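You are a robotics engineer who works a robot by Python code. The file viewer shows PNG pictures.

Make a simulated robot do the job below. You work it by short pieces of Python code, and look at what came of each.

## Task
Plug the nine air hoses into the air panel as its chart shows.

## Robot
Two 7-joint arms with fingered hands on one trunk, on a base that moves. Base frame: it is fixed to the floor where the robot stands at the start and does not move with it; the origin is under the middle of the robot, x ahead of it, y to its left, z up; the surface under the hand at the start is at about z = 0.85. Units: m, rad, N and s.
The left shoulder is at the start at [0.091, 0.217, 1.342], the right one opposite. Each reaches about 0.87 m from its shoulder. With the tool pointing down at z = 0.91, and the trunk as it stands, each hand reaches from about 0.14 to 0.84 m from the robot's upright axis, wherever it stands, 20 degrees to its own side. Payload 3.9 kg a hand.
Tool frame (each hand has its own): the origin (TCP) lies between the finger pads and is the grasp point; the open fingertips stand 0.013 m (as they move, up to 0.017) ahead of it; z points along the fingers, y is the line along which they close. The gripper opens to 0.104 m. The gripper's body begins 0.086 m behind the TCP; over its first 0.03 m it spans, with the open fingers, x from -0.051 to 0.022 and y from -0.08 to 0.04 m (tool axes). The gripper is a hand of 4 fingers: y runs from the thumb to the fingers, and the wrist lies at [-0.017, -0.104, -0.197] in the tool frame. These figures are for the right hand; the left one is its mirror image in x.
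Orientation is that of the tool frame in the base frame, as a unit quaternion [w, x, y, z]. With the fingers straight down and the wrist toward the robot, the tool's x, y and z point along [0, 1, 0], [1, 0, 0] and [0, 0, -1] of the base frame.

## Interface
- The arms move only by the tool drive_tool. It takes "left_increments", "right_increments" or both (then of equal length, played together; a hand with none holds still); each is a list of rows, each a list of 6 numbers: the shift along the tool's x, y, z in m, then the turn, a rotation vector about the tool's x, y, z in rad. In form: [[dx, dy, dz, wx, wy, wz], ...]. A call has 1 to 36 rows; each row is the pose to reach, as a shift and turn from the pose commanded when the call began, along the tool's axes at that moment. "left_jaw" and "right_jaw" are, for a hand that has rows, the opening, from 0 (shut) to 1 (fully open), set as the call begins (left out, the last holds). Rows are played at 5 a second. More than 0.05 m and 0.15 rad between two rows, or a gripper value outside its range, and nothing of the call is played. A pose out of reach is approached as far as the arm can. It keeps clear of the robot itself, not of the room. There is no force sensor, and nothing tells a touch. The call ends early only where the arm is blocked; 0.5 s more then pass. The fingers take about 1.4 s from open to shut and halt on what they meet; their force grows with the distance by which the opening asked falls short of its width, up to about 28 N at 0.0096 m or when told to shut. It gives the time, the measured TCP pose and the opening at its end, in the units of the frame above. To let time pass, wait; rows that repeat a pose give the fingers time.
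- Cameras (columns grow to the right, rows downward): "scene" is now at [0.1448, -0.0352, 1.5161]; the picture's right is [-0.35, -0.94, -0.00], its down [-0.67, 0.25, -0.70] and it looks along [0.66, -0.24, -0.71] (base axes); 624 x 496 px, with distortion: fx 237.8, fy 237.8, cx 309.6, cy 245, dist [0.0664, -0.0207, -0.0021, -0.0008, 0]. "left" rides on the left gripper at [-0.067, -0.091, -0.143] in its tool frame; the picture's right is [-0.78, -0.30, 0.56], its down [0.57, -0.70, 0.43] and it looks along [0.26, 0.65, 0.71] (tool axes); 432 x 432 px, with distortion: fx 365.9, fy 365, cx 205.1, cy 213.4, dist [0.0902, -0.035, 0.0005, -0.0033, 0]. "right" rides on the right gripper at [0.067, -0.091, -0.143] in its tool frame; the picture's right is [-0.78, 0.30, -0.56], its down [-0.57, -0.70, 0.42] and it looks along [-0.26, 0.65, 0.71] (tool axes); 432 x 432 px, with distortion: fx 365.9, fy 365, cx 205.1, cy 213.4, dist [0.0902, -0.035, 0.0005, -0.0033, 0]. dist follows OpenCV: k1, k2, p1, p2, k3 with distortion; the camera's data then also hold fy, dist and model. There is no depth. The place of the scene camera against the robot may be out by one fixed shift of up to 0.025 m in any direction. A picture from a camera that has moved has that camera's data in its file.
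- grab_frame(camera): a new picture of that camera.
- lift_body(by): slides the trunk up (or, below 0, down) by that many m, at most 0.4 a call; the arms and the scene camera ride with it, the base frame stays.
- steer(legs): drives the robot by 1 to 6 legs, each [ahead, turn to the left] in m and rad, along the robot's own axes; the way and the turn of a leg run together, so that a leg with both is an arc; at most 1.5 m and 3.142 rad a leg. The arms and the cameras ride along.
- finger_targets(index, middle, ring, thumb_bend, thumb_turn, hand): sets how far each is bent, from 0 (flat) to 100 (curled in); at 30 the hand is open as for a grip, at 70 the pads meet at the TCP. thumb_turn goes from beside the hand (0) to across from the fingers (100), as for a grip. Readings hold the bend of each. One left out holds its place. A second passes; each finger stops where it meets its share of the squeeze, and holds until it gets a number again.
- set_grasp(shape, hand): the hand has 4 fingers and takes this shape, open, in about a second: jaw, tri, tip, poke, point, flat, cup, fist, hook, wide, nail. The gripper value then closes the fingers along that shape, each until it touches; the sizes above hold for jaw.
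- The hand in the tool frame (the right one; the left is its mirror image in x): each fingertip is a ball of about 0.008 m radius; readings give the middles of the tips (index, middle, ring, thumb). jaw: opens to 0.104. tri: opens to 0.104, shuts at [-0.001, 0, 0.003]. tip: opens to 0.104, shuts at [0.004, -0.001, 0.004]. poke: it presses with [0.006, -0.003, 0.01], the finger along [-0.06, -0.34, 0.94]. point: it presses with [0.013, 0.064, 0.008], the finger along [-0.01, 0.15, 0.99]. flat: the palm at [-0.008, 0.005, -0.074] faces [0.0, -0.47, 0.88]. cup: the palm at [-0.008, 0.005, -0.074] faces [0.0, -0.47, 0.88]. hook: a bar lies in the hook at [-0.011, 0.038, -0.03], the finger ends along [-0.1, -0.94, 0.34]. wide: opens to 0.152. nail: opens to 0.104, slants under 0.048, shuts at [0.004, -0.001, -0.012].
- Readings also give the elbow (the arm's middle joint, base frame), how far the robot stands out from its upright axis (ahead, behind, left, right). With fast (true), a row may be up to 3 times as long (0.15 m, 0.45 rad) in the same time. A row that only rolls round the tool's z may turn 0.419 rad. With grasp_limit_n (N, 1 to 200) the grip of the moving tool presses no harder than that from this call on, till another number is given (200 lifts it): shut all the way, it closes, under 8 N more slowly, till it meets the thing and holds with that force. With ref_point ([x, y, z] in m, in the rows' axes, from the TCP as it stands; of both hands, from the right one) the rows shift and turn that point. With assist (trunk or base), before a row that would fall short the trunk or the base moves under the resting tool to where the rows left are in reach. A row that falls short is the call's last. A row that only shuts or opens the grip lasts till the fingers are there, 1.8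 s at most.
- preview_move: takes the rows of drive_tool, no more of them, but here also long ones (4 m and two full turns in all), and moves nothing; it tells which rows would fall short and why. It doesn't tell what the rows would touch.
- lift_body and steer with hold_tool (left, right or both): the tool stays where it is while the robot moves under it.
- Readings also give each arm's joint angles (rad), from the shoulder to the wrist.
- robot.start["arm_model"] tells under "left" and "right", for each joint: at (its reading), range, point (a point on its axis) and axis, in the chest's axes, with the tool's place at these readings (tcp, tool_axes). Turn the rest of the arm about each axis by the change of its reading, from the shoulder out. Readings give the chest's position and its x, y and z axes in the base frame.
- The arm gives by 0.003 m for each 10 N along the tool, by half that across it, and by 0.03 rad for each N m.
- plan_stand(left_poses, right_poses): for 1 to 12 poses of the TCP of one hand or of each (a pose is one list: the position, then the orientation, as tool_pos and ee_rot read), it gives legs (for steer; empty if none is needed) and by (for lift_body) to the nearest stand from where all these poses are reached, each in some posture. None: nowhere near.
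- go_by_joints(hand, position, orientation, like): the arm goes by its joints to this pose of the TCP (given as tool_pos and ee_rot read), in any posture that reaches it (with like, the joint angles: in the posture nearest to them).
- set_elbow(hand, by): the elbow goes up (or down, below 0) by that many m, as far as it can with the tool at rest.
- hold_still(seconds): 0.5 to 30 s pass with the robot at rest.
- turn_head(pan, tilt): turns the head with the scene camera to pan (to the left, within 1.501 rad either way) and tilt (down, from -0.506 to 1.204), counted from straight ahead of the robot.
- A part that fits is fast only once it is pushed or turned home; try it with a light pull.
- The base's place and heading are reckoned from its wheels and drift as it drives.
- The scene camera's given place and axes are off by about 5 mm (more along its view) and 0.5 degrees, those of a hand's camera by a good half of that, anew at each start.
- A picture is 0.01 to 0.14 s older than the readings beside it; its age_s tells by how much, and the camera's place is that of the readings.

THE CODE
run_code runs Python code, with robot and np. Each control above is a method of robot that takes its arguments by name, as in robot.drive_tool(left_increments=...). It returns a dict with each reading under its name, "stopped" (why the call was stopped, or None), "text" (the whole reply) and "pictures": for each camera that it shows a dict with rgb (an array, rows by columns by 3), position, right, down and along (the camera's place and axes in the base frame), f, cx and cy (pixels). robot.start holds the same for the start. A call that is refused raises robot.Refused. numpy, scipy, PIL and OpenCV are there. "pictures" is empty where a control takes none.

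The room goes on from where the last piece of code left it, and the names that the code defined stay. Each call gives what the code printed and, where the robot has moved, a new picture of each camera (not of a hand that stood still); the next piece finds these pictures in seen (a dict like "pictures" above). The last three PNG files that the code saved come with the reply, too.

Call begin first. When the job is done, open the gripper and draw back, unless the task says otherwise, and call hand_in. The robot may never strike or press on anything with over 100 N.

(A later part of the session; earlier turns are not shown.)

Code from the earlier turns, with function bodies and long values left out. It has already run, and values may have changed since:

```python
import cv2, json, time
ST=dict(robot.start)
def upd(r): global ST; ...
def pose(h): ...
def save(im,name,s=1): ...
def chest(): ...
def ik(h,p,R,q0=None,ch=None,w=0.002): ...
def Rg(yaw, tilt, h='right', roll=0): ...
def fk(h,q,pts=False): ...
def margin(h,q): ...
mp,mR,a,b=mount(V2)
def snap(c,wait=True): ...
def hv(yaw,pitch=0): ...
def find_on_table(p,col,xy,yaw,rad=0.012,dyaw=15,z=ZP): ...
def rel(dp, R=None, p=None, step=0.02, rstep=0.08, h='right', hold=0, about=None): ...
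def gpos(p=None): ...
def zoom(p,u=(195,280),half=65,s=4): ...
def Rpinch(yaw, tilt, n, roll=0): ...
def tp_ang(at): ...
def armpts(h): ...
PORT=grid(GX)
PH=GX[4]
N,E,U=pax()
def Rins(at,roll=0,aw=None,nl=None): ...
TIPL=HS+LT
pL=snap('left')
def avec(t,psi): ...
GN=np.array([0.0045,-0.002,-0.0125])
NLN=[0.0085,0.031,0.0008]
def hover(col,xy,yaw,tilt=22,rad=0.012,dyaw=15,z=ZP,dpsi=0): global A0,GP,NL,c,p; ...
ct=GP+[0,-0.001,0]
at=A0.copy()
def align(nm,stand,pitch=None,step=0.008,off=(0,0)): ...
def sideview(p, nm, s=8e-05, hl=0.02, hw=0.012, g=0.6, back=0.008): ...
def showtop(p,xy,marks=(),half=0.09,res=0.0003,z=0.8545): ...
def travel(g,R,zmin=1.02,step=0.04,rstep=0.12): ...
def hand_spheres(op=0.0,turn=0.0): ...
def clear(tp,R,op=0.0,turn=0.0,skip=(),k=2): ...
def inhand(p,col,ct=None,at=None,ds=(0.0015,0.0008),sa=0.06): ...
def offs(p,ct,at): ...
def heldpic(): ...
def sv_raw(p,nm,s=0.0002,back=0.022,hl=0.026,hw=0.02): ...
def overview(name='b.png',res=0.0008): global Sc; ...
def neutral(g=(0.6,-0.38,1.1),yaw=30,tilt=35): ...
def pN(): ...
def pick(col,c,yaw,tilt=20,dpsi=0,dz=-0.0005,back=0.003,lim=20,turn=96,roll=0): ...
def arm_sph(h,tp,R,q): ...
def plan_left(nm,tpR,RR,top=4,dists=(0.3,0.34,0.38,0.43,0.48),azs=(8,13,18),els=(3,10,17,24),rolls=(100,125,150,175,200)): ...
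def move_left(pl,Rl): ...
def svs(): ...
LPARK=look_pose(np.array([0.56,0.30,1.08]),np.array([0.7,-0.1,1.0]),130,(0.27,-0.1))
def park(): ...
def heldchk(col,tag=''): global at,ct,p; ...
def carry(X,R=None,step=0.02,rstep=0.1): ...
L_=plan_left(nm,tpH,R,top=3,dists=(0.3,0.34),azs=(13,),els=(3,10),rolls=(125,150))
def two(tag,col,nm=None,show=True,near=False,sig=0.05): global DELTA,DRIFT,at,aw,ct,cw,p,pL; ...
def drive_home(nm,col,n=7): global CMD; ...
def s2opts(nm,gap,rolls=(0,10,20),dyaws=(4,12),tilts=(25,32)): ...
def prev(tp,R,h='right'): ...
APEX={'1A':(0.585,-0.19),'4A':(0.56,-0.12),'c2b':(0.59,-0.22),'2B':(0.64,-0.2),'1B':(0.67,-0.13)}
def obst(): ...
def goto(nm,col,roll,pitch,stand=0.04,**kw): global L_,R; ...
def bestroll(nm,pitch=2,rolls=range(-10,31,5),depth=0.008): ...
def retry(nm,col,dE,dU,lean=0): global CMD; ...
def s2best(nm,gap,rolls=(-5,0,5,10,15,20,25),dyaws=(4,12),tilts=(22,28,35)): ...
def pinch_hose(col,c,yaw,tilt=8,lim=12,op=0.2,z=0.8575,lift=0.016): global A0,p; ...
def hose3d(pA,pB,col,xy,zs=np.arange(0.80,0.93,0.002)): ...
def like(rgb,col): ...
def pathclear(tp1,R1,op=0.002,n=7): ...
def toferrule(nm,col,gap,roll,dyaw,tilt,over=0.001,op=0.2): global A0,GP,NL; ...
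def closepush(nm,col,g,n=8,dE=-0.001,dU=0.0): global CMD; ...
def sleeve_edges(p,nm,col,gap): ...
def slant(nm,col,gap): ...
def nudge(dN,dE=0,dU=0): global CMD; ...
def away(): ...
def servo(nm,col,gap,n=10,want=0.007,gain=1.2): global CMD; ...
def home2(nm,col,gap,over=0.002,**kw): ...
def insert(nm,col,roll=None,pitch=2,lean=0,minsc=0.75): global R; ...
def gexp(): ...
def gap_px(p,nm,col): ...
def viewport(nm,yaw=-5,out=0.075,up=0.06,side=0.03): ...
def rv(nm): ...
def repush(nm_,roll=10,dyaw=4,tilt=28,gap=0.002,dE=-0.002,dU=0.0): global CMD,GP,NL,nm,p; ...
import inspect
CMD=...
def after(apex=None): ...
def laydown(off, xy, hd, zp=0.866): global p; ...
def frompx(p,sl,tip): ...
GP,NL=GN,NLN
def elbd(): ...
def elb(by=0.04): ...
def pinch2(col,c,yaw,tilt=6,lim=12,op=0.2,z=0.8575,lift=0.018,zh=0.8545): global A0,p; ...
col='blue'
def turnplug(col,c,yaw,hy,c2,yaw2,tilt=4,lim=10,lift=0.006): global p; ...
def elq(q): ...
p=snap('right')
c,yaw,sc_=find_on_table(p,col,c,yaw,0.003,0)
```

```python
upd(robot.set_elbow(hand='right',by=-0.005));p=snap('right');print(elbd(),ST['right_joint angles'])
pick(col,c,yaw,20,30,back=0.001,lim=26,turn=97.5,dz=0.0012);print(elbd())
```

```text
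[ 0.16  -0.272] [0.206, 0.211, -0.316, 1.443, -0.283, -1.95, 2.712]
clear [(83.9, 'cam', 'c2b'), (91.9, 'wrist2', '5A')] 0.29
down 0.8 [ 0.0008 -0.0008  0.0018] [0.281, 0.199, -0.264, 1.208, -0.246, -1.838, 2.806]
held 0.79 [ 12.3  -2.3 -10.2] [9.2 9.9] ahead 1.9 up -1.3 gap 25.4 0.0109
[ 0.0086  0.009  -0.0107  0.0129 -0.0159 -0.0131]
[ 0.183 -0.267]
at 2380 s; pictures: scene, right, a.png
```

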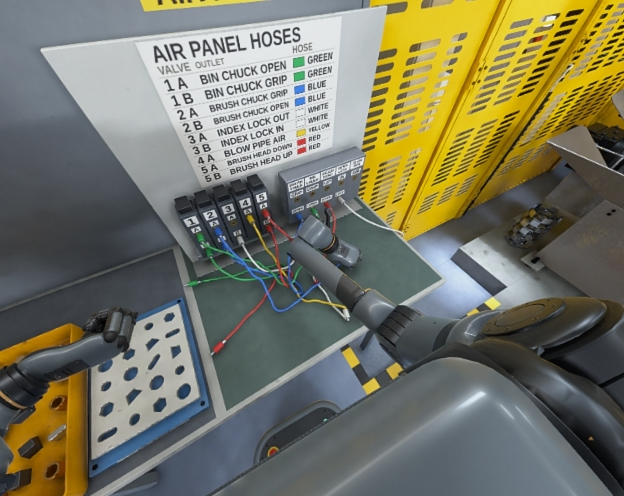

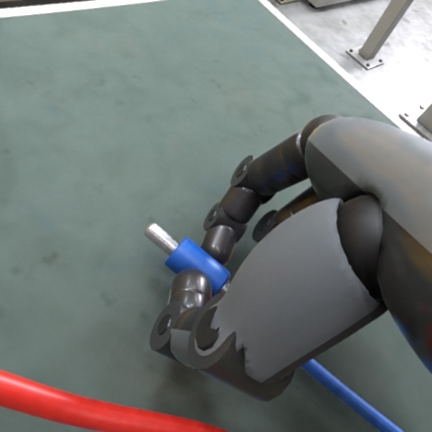

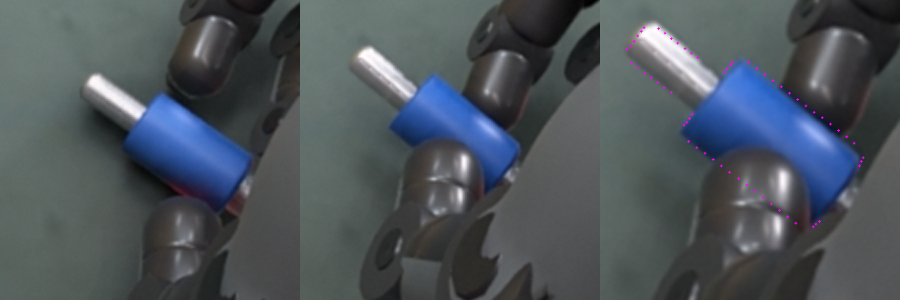

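```python
nm='c1t';vs=[];ims=[];roll=10
def preleft(nm,roll,tilt=3,**kw):
    global L_
    a=avec(tilt,4);R_=Rins(a,roll,hv(np.degrees(PH),2));tpH=PORT[nm]+N*0.008-R_@(ct+TIPL*a)
    print('clear',clear(tpH,R_,0,0.008,k=3));L_=plan_left(nm,tpH,R_,top=2,**kw)
    if L_: move_left(*L_[0][:2])
preleft(nm,roll,azs=(13,18),els=(10,17,24))
save(heldchk(col),'a.png');print(p['tips'][[0,3]].ravel())
```

```text
clear [(11.1, 'ixMCP', 'outlets'), (12.3, 'ixPIP', 'outlets'), (13.8, 'ixDIP', 'outlets')]
(0.3, 13, 10, 200) [0.043 0.046 0.063] 0.75 [ 0.57  0.35 -0.95  1.25 -0.8   0.47 -1.48]
(0.3, 18, 10, 175) [0.061 0.061 0.033] 0.82 [ 0.65  0.41 -1.06  1.38 -0.73  0.24 -0.96]
left: no path [0.0429 0.0456 0.0178]
held  2381.0 0.79 [8.2 8.8] ahead 1.7 up -1.6 gap 25.4 [ 0.563 -0.419  0.871]
[ 0.0086  0.009  -0.0107  0.0129 -0.0159 -0.0131]
at 2381 s; pictures: scene, a.png
```

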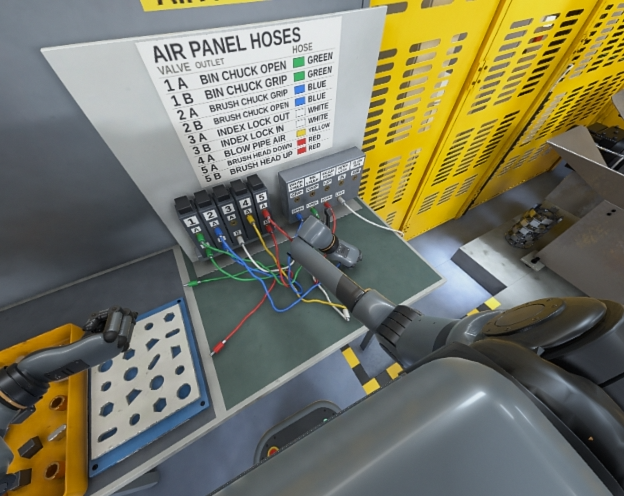

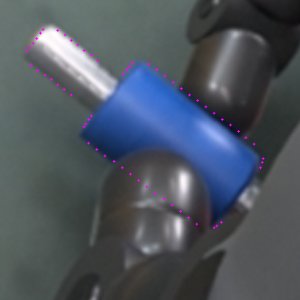

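```python
carry([0.57,-0.43,0.895],Rins(at,8,hv(-15,0)),step=0.012,rstep=0.12);o=[heldchk(col)];print(elbd(),p['tips'][[0,3]].ravel())
move_left(*L_[0][:2]);o.append(heldchk(col));print(p['tips'][[0,3]].ravel());save(np.hstack(o),'a.png')
```

```text
held  2383.8 0.81 [ 7.6 10.4] ahead 1.8 up -2.1 gap 25.4 [ 0.566 -0.428  0.897]
[ 0.112 -0.356] [ 0.0086  0.009  -0.0107  0.0129 -0.0159 -0.0131]
left direct [0.043 0.046 0.104]
held  2387.2 0.76 [ 4.3 17.8] ahead 1.3 up -1.7 gap 25.3 [ 0.566 -0.428  0.897]
[ 0.0082  0.008  -0.0102  0.0153 -0.016  -0.0142]
at 2388 s; pictures: scene, right, left, a.png
```

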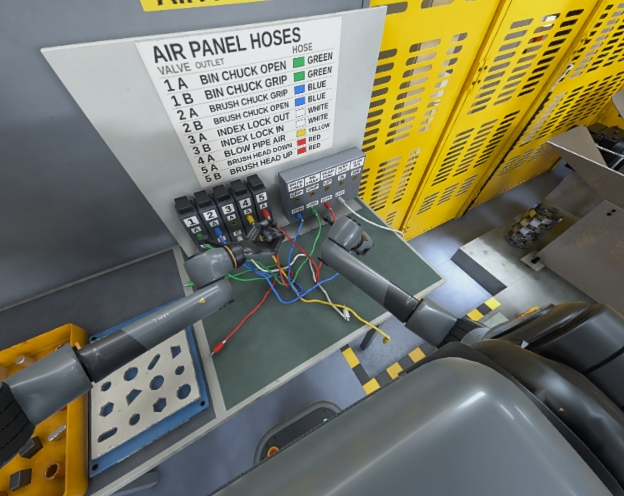

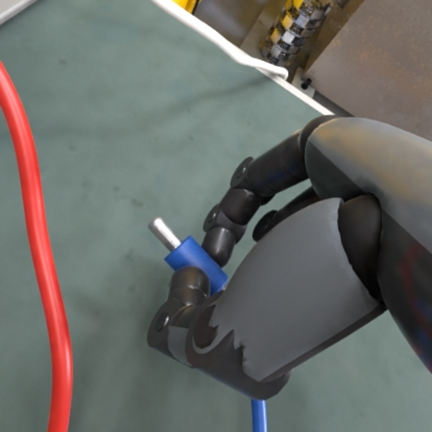

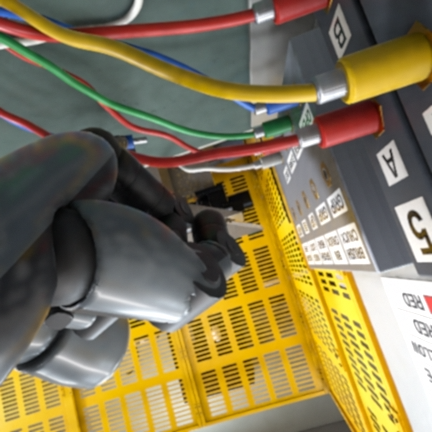

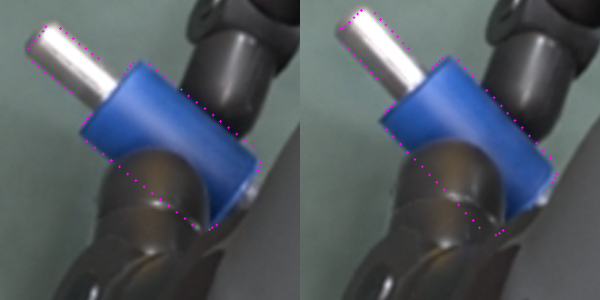

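```python
print(ST['right_bend']);upd(robot.finger_targets(thumb_turn=99.3,hand='right'));print(ST['right_bend'])
p=snap('right',False);a0=avec(5,0);m=(p['tips'][0]+p['tips'][3])/2
ct,at,sc_=inhand(p,col,m+0.002*a0,a0);print('held',round(sc_,2),tp_ang(at),offs(p,ct,at),ST['right_gripper_width'],p['tips'][[0,3]].ravel())
save(cv2.resize(heldpic(),(300,300)),'a.png')
```

```text
[75.0, 100.0, 100.0, 50.0, 90.0]
[75.0, 100.0, 100.0, 50.0, 96.0]
held 0.77 [3.4 2. ] ahead 1.2 up -3.9 gap 24.0 0.0094 [ 0.0078  0.0093 -0.0106  0.0091 -0.0145 -0.0133]
at 2392 s; pictures: scene, a.png
```

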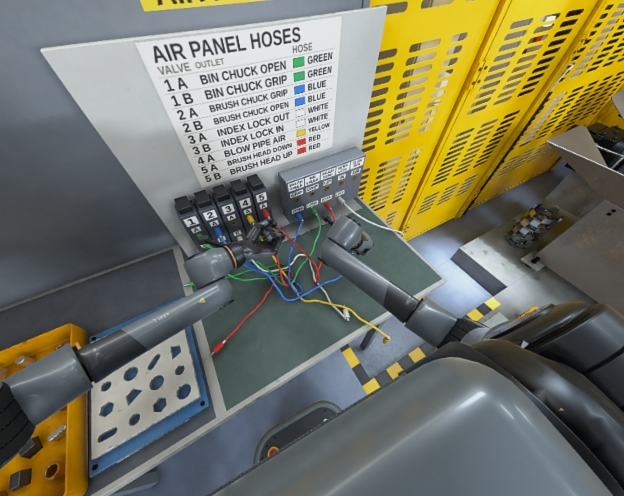

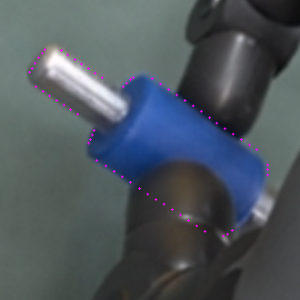

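```python
R=Rins(at,roll,hv(np.degrees(PH),3));X=PORT[nm]-N*0.04-TIPL*(R@at);Xm=np.array([0.61,-0.385,1.0])
print(min(pathclear(X-R@ct,R)))
carry(Xm,R,step=0.025,rstep=0.12);p=snap('right',False);gp=np.linalg.norm(p['tips'][0]-p['tips'][3]);print(gp,p['tips'][[0,3]].ravel())
if gp>0.023:
    carry(X,R,step=0.022);sc_=two('standoff',col,nm,sig=0,show=True);save(ims[-1],'a.png');print(p['tips'][[0,3]].ravel(),ST['right_joint angles']);print(bestroll(nm,3,(5,10,15,20)))
```

```text
(59.2, 'ixMCP', 'outlets')
0.025941665328193562 [ 0.0078  0.0093 -0.0106  0.0076 -0.0165 -0.0133]
standoff 2397.8 0 0 tip [-41.    0.2   4.2] dir [-0.4  9.3] sc 1.36 [-2.7  1.3] ahead 0.7 up -2.8 gap 25.9 drift [-0.8  4.2]
[ 0.0078  0.0093 -0.0106  0.0076 -0.0165 -0.0133] [0.515, 0.354, -0.387, 1.506, 0.002, -1.89, 1.861]
[((0.2, 'cam', 'plate'), 5), ((0.6, 'cam', 'plate'), 10), ((0.9, 'cam', 'plate'), 15), ((1.2, 'cam', 'plate'), 20)]
20
at 2398 s; pictures: scene, right, a.png
```

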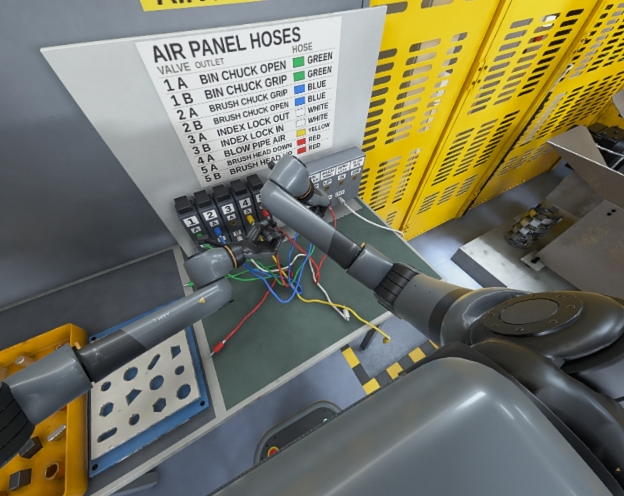

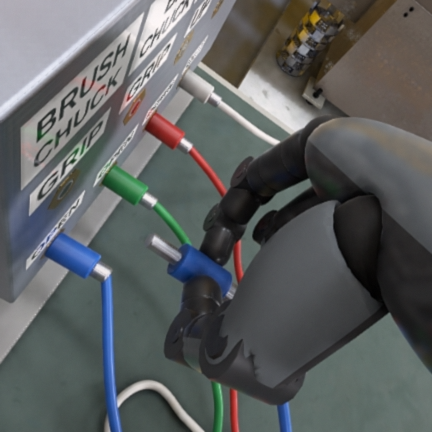

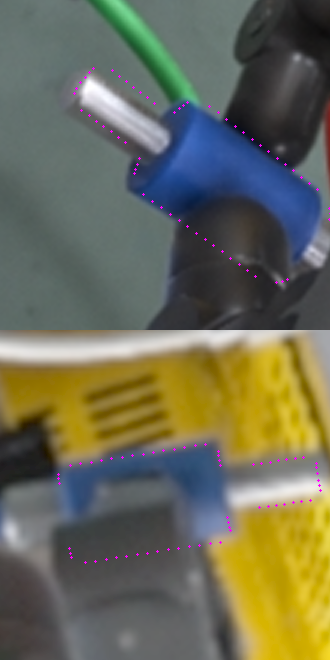

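```python
align(nm,0.015,None,0.012);sc_=two('near',col,nm,near=True,show=True);svs();print(DELTA)
save(np.hstack([ims[-1],cv2.resize(pL['rgb'],(660,660))]),'a.png'); save(vs[-1],'b.png')
```

```text
near 2399.5 None None tip [-14.4  -0.7   0.1] dir [0.3 8.1] sc 1.28 [-1.3  0.9] ahead 0.7 up -2.7 gap 25.9 drift [-0.6 -0.5]
[0. 0. 0.]
at 2399 s; pictures: scene, right, a.png, b.png
```

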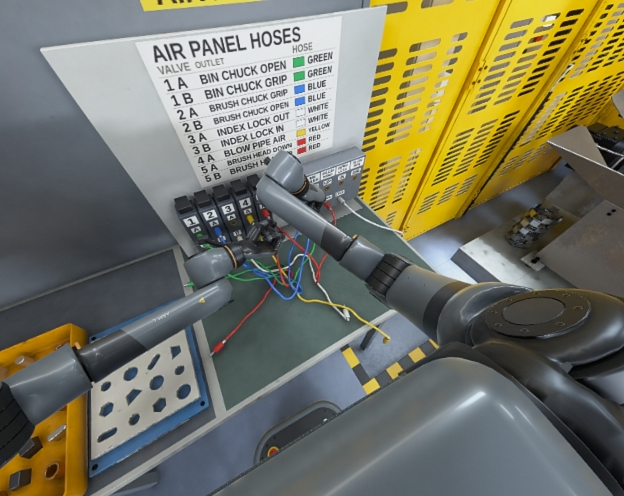

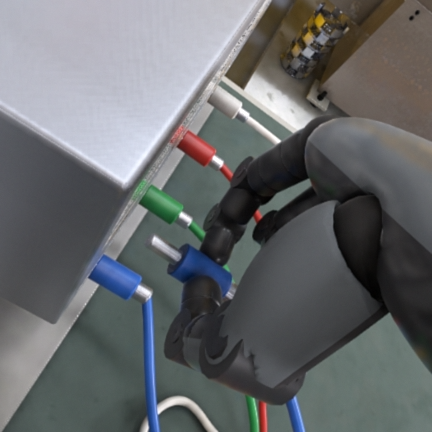

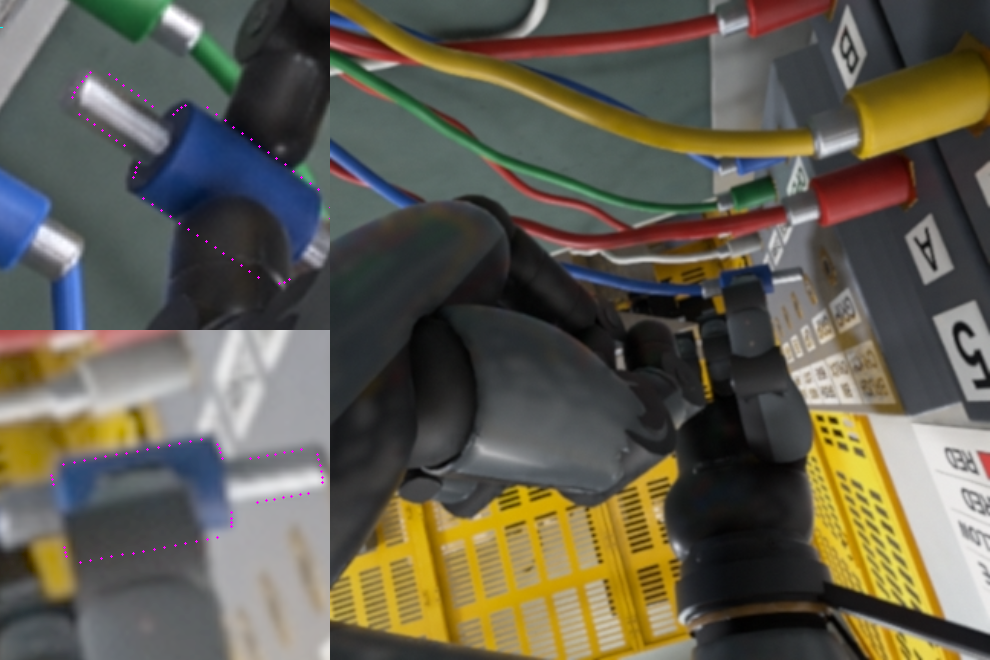

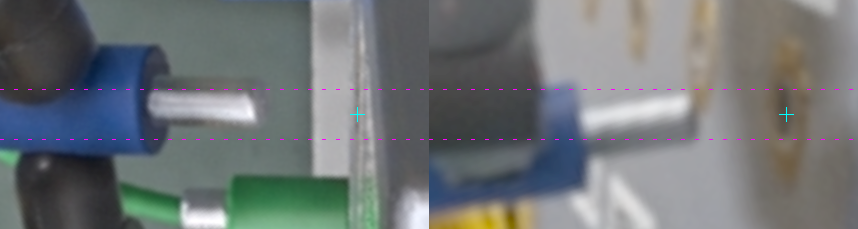

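```python
save(np.hstack([sideview(p,k,0.0001,hl=0.02,hw=0.014,g=0.8,back=0.015) for k in('c1b','c2b','c1t')]),'a.png')
for k in('c1b','c2b'): print(k,sleeve_edges(p,k,'blue' if k=='c1b' else 'green',0.0),sv_raw(p,k)[3])
print(sv_raw(p,nm)[3]@E,sv_raw(p,nm)[3][2])
```

```text
c1b [(0.151, -1.4, 0.6), (0.146, 1.1, 0.4)] [-0.131  -0.9427  0.3069]
c2b [(0.135, -0.9, -0.8), (0.139, 2.3, -0.2)] [ 0.1183  0.8512 -0.5113]
0.9014442448954091 0.43289522213226816
at 2399 s; pictures: a.png
```

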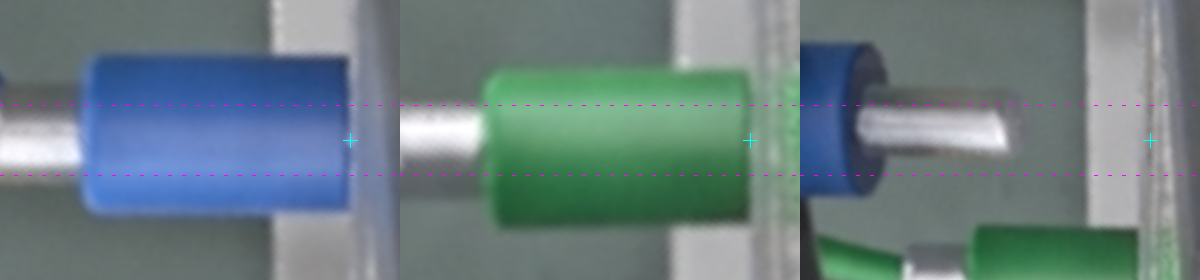

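```python
roll=15
g=insert(nm,col,roll);print(g,ST['right_joint angles']);save(np.vstack(vs[-4:]),'a.png')
```

```text
pitch 4 [(5.7, 'ixMCP', 'outlets'), (6.3, 'cam', 'plate')]
near 2400.8 None None tip [-12.5   1.5   0.2] dir [-1.2  4.6] sc 1.23 [-2.3  2. ] ahead 0.8 up -2.8 gap 25.9 drift [0.7 0.3]
mouth 2402.2 None None tip [-5.1 -1.3  0.2] dir [-0.2  4.2] sc 1.18 [-1.7  1.1] ahead 1.0 up -2.3 gap 25.9 drift [-0.8  0.4]
clear in [(6.8, 'ixMCP', 'outlets'), (7.4, 'cam', 'plate')]
  in: gap 26.2 depth 2.4 over 0.6 lat [-0. -2.] [(11.5, 'ixMCP', 'outlets')]
  in: gap 27.6 depth 3.8 over 1.2 lat [-0.3 -0.3] [(10.1, 'ixMCP', 'outlets')]
  in: gap 30.4 depth 5.2 over 3.5 lat [1.8 0.4] [(8.6, 'cam', 'plate')]
  in: gap 30.2 depth 6.6 over 3.6 lat [ 0.7 -0.1] [(7.3, 'cam', 'plate')]
  in: gap 33.2 depth 7.9 over 3.7 lat [-0.1  0.7] [(5.9, 'cam', 'plate')]
  in: gap 34.0 depth 8.2 over 4.8 lat [-0.   0.7] [(5.2, 'cam', 'plate')]
34.0 [0.73, 0.312, -0.349, 1.171, 0.115, -1.82, 1.801]
at 2410 s; pictures: scene, right, a.png
```

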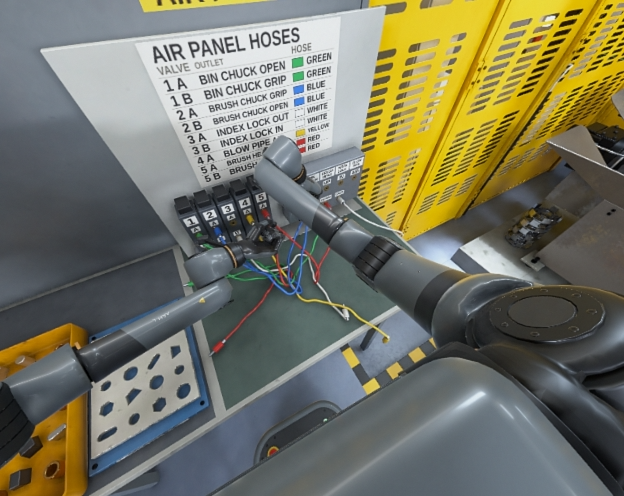

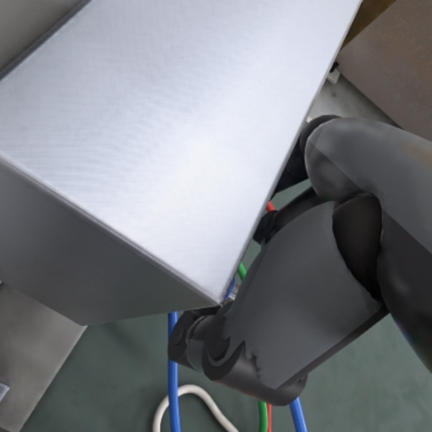

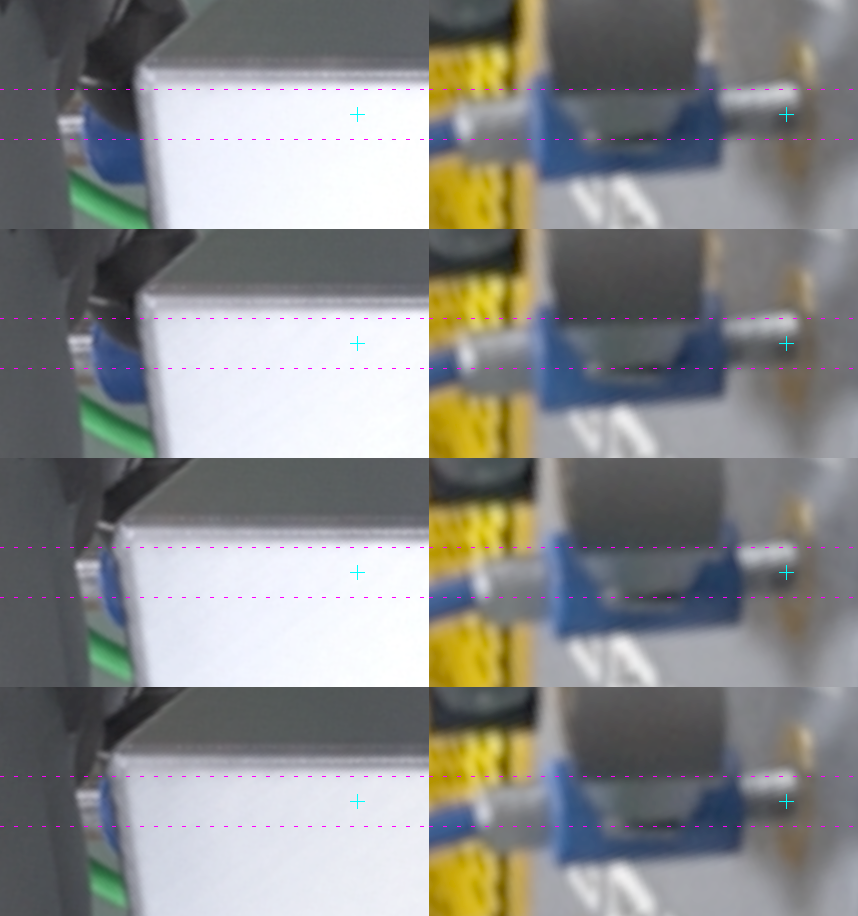

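```python
ok=home2(nm,col,0.0075,over=max(CMD-pN(),0),rolls=(10,15,20),tilts=(25,28,35));print(ok,ST['right_joint angles']);save(np.vstack(vs[-4:]),'a.png')
```

```text
s2 10 4 25 (18.0, 'thIP', 'outlets') m 0.31 left 0.063
path (4.8, 'cam', 'plate')
open: gap 7.8 [3.1 2.7] pinch [-42.5   0.8   0.7] [(29.0, 'thIP', 'outlets'), (32.7, 'thumb', 'outlets')]
  gap 8.4 over 0.0 lean [-1.5  4.9] pinch [-40.1  -0.5  -0.9]
  gap 6.2 over 1.7 lean [-1.5  1.2] pinch [-37.8   0.    1.5]
  gap 4.8 over 4.5 lean [-0.8  0.8] pinch [-36.6  -2.    2.2]
  gap 0.0 over 6.3 lean [-2.1  1.3] pinch [-34.9  -1.    2.4]
  gap 0.0 over 5.1 lean [-0.9  1.1] pinch [-33.   -2.    4.1]
final pinch [-31.2  -1.    2.8] [ 0.0075  0.0092 -0.0101 -0.0001 -0.008  -0.015 ] cam [-0.0071  0.2712  1.182 ]
final pinch [-30.9  -0.9   2.7] [ 0.0075  0.0092 -0.0101 -0.0006 -0.0084 -0.0149] cam [-0.0065  0.2713  1.1819]
pull pinch [-32.6  -1.9   3.6] [ 0.0075  0.0092 -0.0101 -0.0005 -0.0082 -0.0148] cam [-0.009   0.2702  1.1829]
free pinch [-75.5  -4.3  67.4] [ 0.0088  0.0204 -0.0121 -0.0002 -0.0217 -0.0129] cam [-0.0545  0.269   1.2464]
True [0.489, 0.267, -0.272, 1.681, -0.106, -1.976, 2.176]
at 2433 s; pictures: scene, right, a.png
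```

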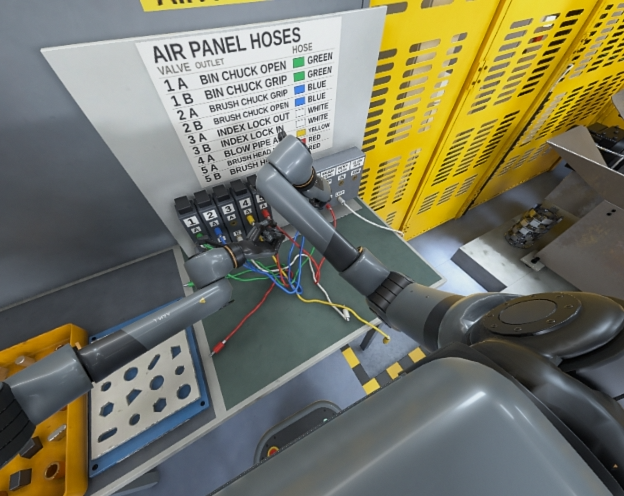

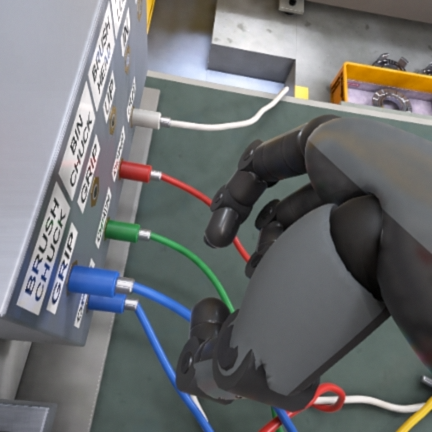

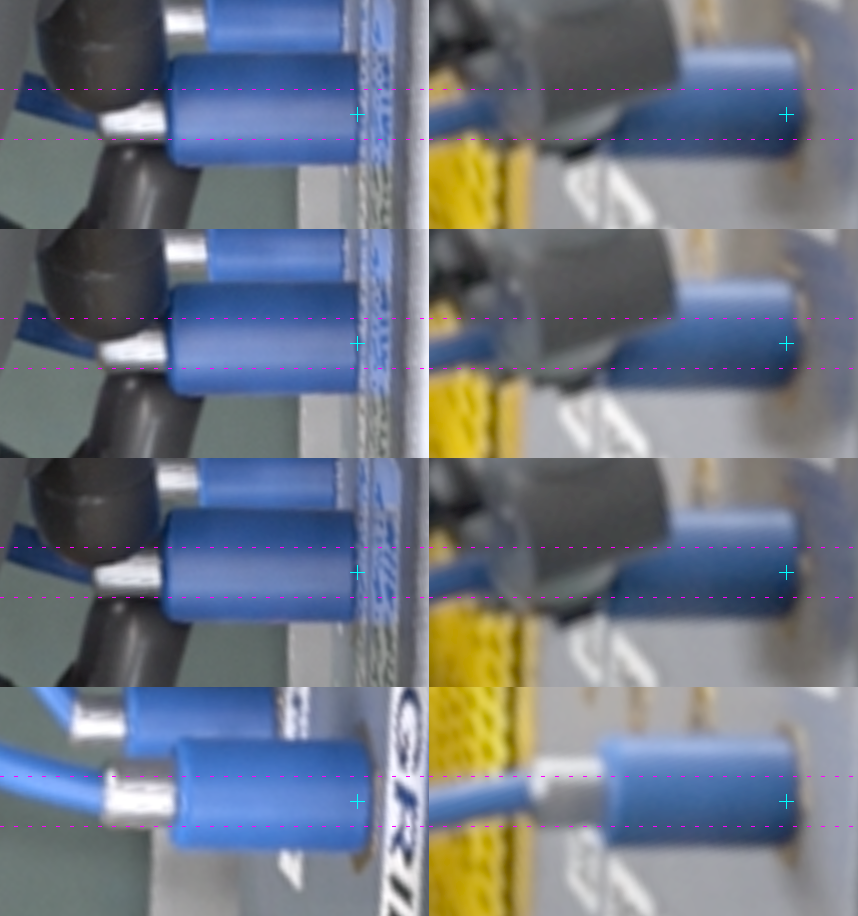

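```python
def after(apex=None):
    rel(-N*0.05+U*0.01);rel(-N*0.04-E*0.03+U*0.05,h='left',step=0.03);park()
    if apex: APEX[nm]=apex
    g=gpos();rel(np.array([0.6,min(g[1],-0.36),1.11])-g,Rg(25,35),about=GP,step=0.03,rstep=0.12);elb();neutral();overview()
after((0.55,-0.22))
```

```text
left direct [0.112 0.111 0.114]
[0.061, 1.803, -0.869, 2.402, 0.887, 0.524, -1.497]
elbow [ 0.071 -0.408] [-0.091, 0.698, -0.199, 2.281, 0.073, -1.321, 1.686]
ik [-0.11  0.5  -0.05  2.24  0.13 -1.27  1.37] 0.0
[-0.126, 0.677, -0.108, 2.243, 0.182, -1.22, 1.524] [0.1144, -0.3671, 1.1194]
at 2445 s; pictures: scene, right, left, b.png
```

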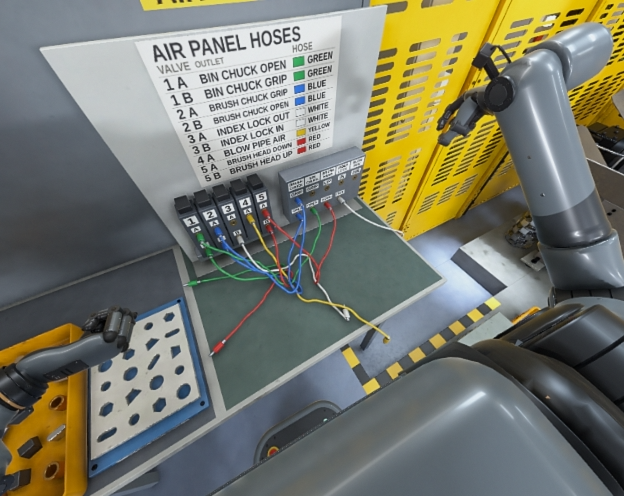

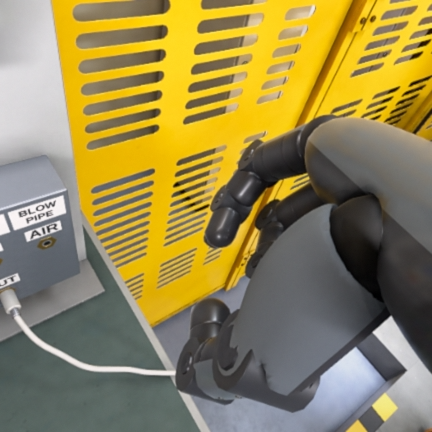

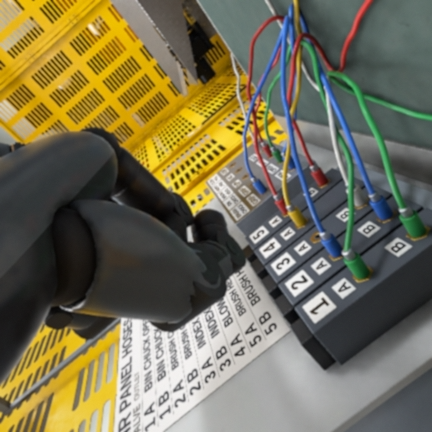

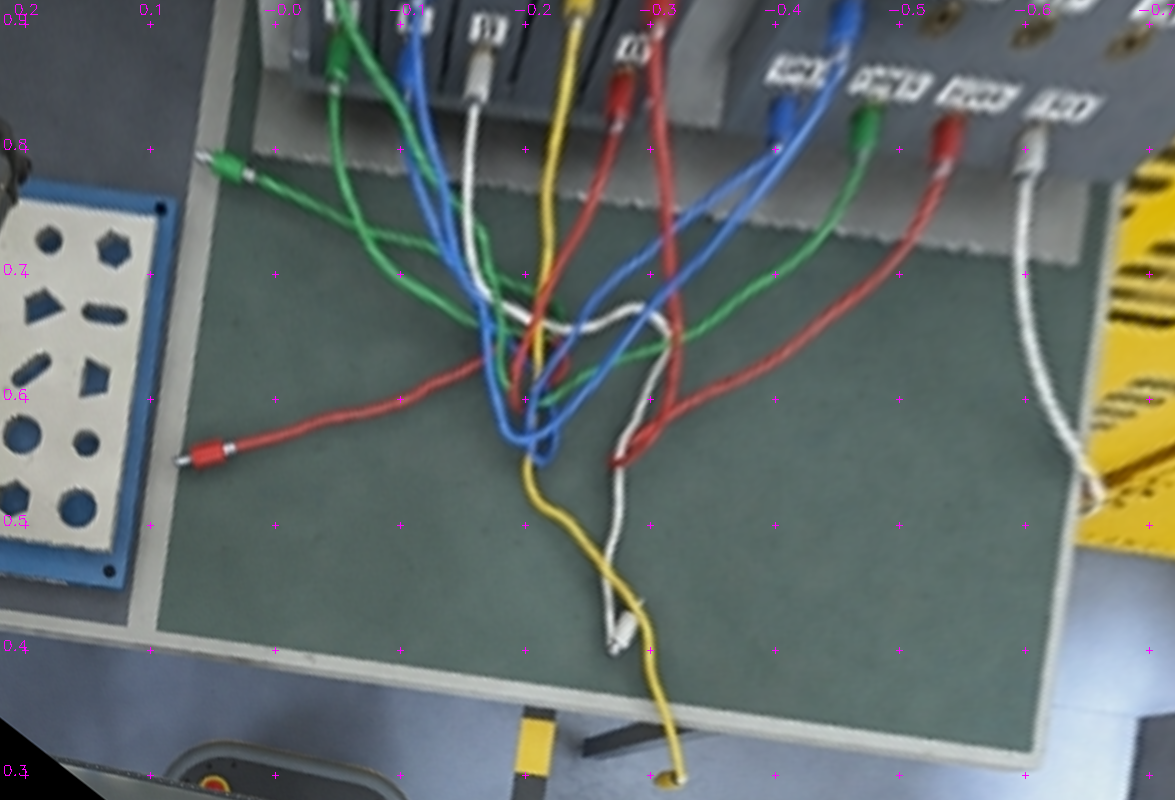

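```python
upd(robot.lift_body(by=0.1));neutral((0.6,-0.3,1.13),40,25)
xy=(0.64,-0.19);R=Rg(50,8,roll=20);Rc=R@mR;d=Rc@np.array([-0.2,-0.18,1.]);C_=np.array([xy[0],xy[1],0.855])-d/(-d[2])*0.31;tp=C_-R@mp;print(tp+R@GP,clear(tp,R))
X=np.array([tp+R@np.array(a) for a,b in hand_spheres(0.008).values()]);r=np.array([b for a,b in hand_spheres().values()]);rig,soft=obst();print((np.linalg.norm(X[:,None]-soft,axis=2)-r[:,None]).min())
travel(tp+R@GP,R,zmin=1.1);pA=snap('right');print(elbd())
save(showtop(pA,xy,half=0.13,res=0.00028,z=0.865),'a.png')
```

```text
ik [-0.11  0.45 -0.3   2.17 -0.02 -1.26  1.29] 0.0
[-0.108, 0.478, -0.311, 2.171, -0.023, -1.265, 1.316] [0.1302, -0.3141, 1.1848]
[ 0.5131 -0.1825  1.0052] [(174.6, 'ixPIP', '5A'), (177.1, 'ixMCP', '5A')]
0.10972315056643817
[ 0.054 -0.333]
at 2452 s; pictures: scene, right, left, a.png
```

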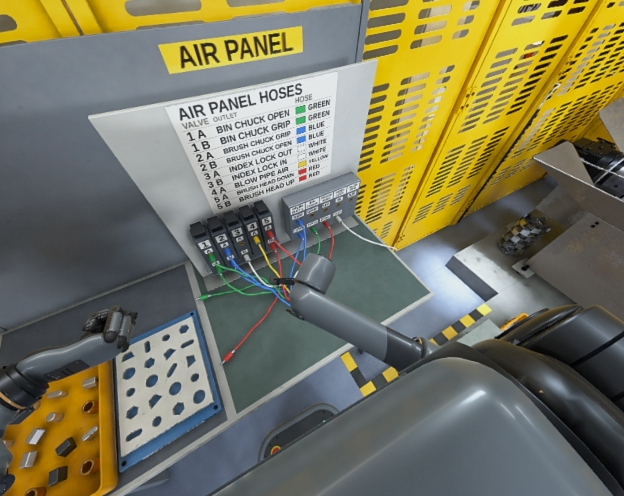

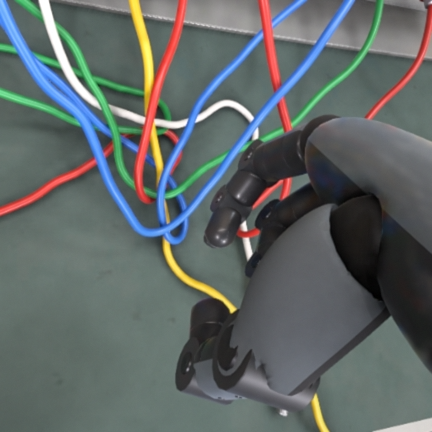

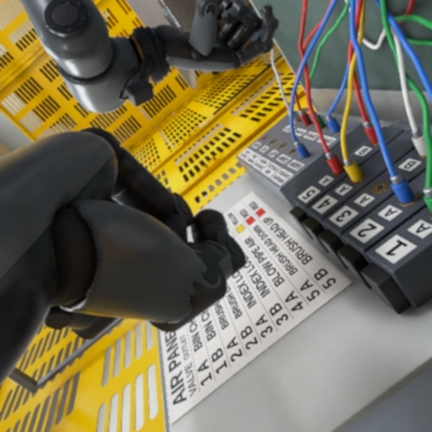

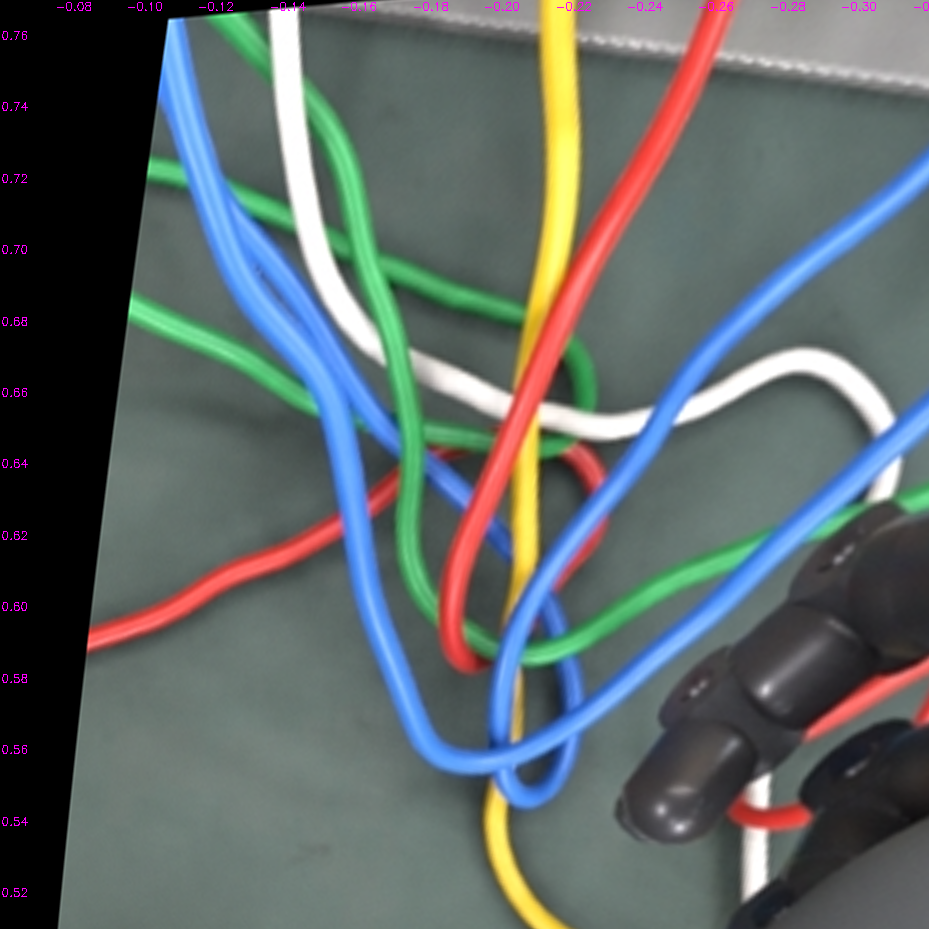

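```python
print(LPARK[0],pose('left')[0],ST['left_elbow'])
XL,rL=arm_sph('left',*pose('left'),np.array(ST['left_joint angles']))
q=np.array(ST['right_joint angles']);a=avec(10,2)
for X,yw,pt in[((0.555,0.056,0.859),110,-10),((0.54,0.07,0.95),112,10),((0.50,0.10,1.02),115,20),((0.48,0.12,1.06),118,25),((0.46,0.06,1.10),120,30),((0.54,0.16,1.02),105,20)]:
    R=Rins(a,0,hv(yw,pt),nl=[0,1,0.03]);tp=np.array(X)-R@np.array([0.01,-0.003,-0.012]);q,e=ik('right',tp,R,q0=q);XR,rR=arm_sph('right',tp,R,q)
    print(X,round(np.linalg.norm(np.array(X)-[0.62,-0.155,0.88]),3),round(margin('right',q),2),round(e,4),q.round(2),elq(q),round((np.linalg.norm(XL[:,None]-XR,axis=2)-rL[:,None]-rR).min(),3))
```

```text
[0.6299 0.136  1.1159] [0.6288 0.1364 1.2138] [0.3324, 0.5196, 1.4927]
(0.555, 0.056, 0.859) 0.222 0.64 0.0 [ 0.32  0.24 -1.32  1.27 -0.24 -0.68  1.05] [ 0.173 -0.26   1.176] 0.189
(0.54, 0.07, 0.95) 0.249 0.81 0.0 [ 0.28  0.41 -1.19  1.68  0.21 -0.66  0.81] [ 0.166 -0.311  1.186] 0.173
(0.5, 0.1, 1.02) 0.315 0.58 0.0 [ 0.26  0.48 -1.18  1.93  0.37 -0.72  0.8 ] [ 0.159 -0.332  1.191] 0.115
(0.48, 0.12, 1.06) 0.357 0.48 0.0 [ 0.28  0.5  -1.19  2.04  0.46 -0.75  0.8 ] [ 0.166 -0.335  1.195] 0.085
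(0.46, 0.06, 1.1) 0.347 0.26 0.0 [ 0.08  0.6  -0.92  2.25  0.76 -0.88  0.5 ] [ 0.112 -0.37   1.198] 0.111
(0.54, 0.16, 1.02) 0.354 0.7 0.0 [ 0.38  0.3  -1.29  1.72  0.09 -0.73  1.21] [ 0.191 -0.275  1.186] 0.085
at 2452 s; pictures: none, as the robot has not moved
```

```python
rel([0,0.08,0.03],h='left',step=0.03);col='red'
R,_=Rpinch(100,20,NLN);rel(np.array([0.53,-0.02,0.98])-gpos(),R,about=GP,step=0.03,rstep=0.12);print(elbd())
c,yaw,sc_=hover(col,(0.555,0.056),108,20,0.012,15);save(zoom(p,(195,255),120,2),'a.png');print(elbd())
```

```text
[ 0.069 -0.316]
hover [0.5547 0.0603 0.859 ] 104.2 0.85 [0.096, 0.244, -0.997, 1.51, -0.028, -0.73, 0.984]
[ 0.115 -0.272]
at 2459 s; pictures: scene, right, left, a.png
```

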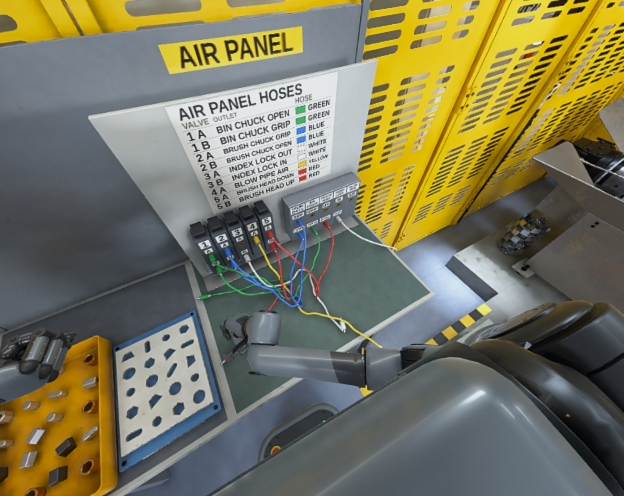

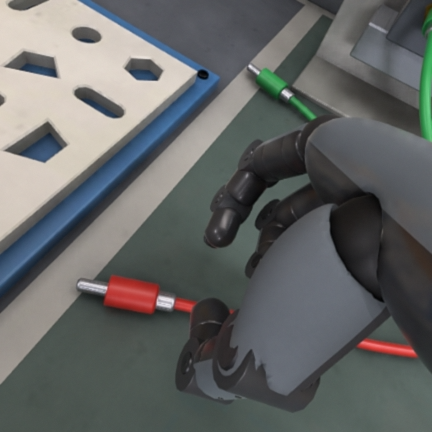

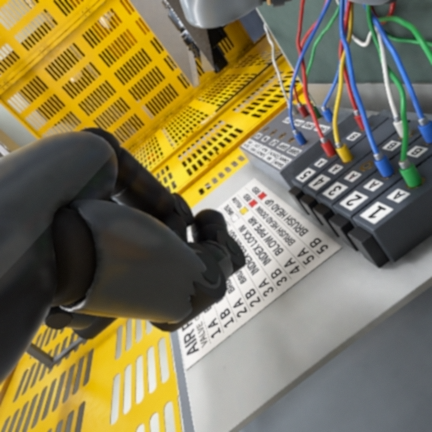

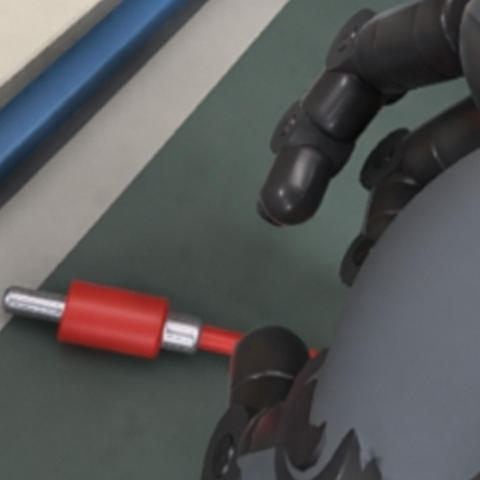

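```python
upd(robot.set_elbow(hand='right',by=0.02));p=snap('right');print(elbd(),ST['right_joint angles'])
c,yaw,sc_=find_on_table(p,col,c,yaw,0.003,0);print(c,yaw,sc_)
pick(col,c,yaw,20,0,back=0.004,lim=26,turn=98.2,dz=0.0008);print(elbd(),ST['right_bend'])
```

```text
[ 0.157 -0.301] [0.255, 0.374, -1.189, 1.518, -0.024, -0.702, 1.257]
[0.5546 0.0604 0.859 ] 104.19131333319481 0.831924557685852
clear [(174.7, 'rMCP', '1B'), (180.5, 'ixMCP', '1B')] 0.62
down 0.82 [-0.0043 -0.0013  0.0005] [0.192, 0.206, -1.168, 1.276, -0.204, -0.616, 1.361]
held 0.78 [ 15.8  -2.4 -11.1] [8.7 9. ] ahead 5.7 up -0.5 gap 26.8 0.0106
[ 0.0077  0.0093 -0.0114  0.0131 -0.0168 -0.0137]
[ 0.139 -0.26 ] [75.0, 100.0, 100.0, 50.0, 91.0]
at 2468 s; pictures: scene, right, a.png
```

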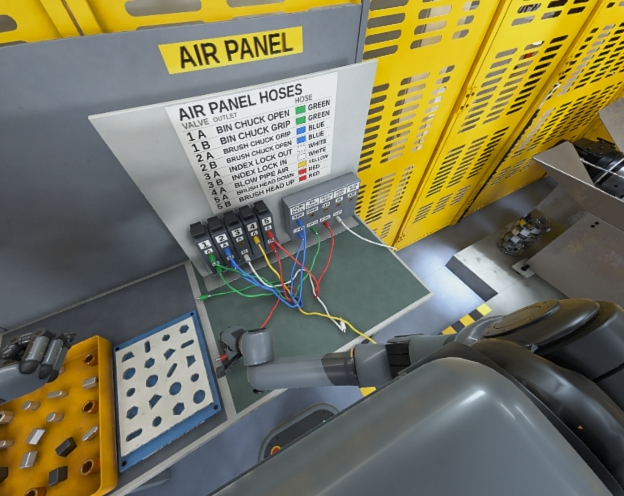

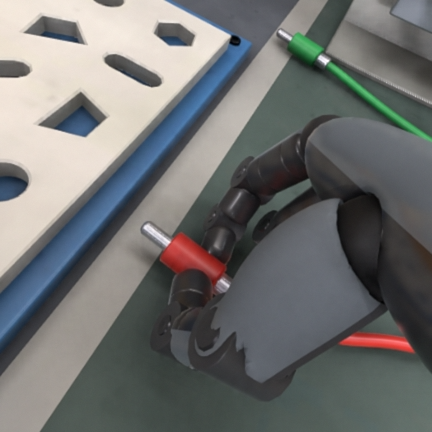

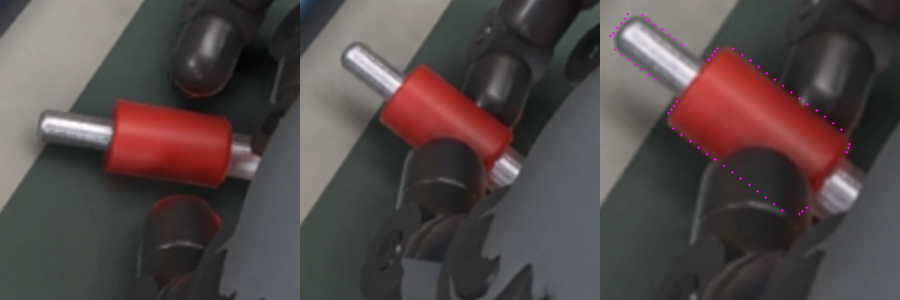

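```python
def tturn(v):
    global p,ct,at
    upd(robot.finger_targets(thumb_turn=v,hand='right'));p=snap('right',False);a0=avec(5,0);m=(p['tips'][0]+p['tips'][3])/2
    ct,at,s_=inhand(p,col,m+0.003*a0,a0);print('held',round(s_,2),tp_ang(at),offs(p,ct,at),ST['right_gripper_width'],p['tips'][[0,3]].ravel(),ST['right_bend']);return cv2.resize(heldpic(),(300,300))
o=[tturn(99.3)]
carry([0.545,0.055,0.95],Rins(at,0,hv(108,12)),step=0.02);o.append(heldchk(col));print(p['tips'][[0,3]].ravel(),elbd())
save(np.hstack(o),'a.png')
```

```text
held 0.77 [10.8 -9.7] ahead 4.7 up -1.4 gap 24.7 0.0105 [ 0.0077  0.0093 -0.0114  0.0057 -0.0152 -0.0137] [74.0, 100.0, 100.0, 50.0, 98.0]
held  2471.4 0.82 [14.1 -6.7] ahead 5.0 up -1.8 gap 24.7 [0.543 0.052 0.951]
[ 0.0077  0.0093 -0.0114  0.0057 -0.0152 -0.0137] [ 0.151 -0.32 ]
at 2471 s; pictures: scene, right, a.png
```

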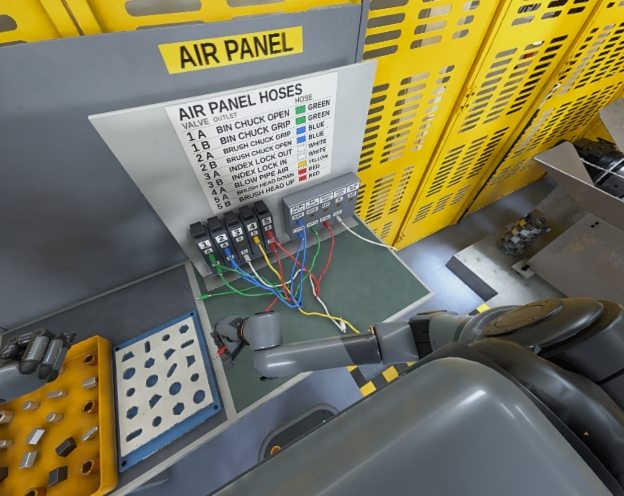

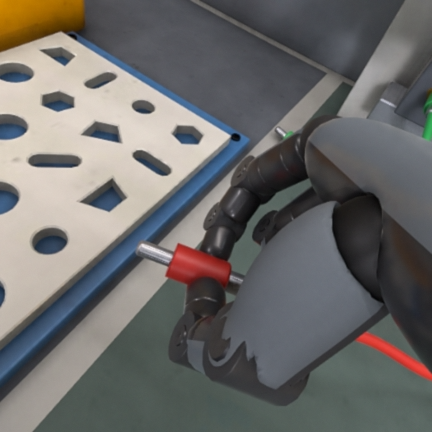

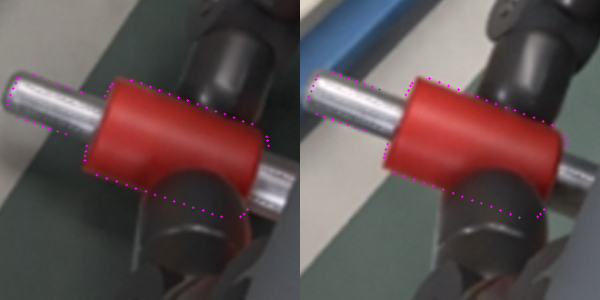

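```python
carry([0.52,0.075,1.01],Rins(at,0,hv(113,24)),step=0.012);o=[heldchk(col)];print(p['tips'][[0,3]].ravel(),elbd());s_=[zoom(snap('scene'),(270,290),60,4)]
carry([0.50,0.09,1.06],Rins(at,0,hv(115,30)),step=0.01);o.append(heldchk(col));print(p['tips'][[0,3]].ravel(),elbd());s_.append(zoom(snap('scene'),(270,290),60,4))
save(np.hstack(o),'a.png');save(np.hstack(s_),'b.png')
```

```text
held  2473.6 0.83 [19.3 -4.2] ahead 5.2 up -1.7 gap 25.1 [0.52 0.07 1.01]
[ 0.0077  0.0093 -0.0114  0.0068 -0.0156 -0.0145] [ 0.179 -0.358]
held  2476.3 0.83 [20.8 -3.7] ahead 5.3 up -1.4 gap 25.1 [0.5   0.082 1.059]
[ 0.0077  0.0093 -0.0114  0.0068 -0.0156 -0.0145] [ 0.197 -0.378]
at 2477 s; pictures: scene, right, a.png, b.png
```

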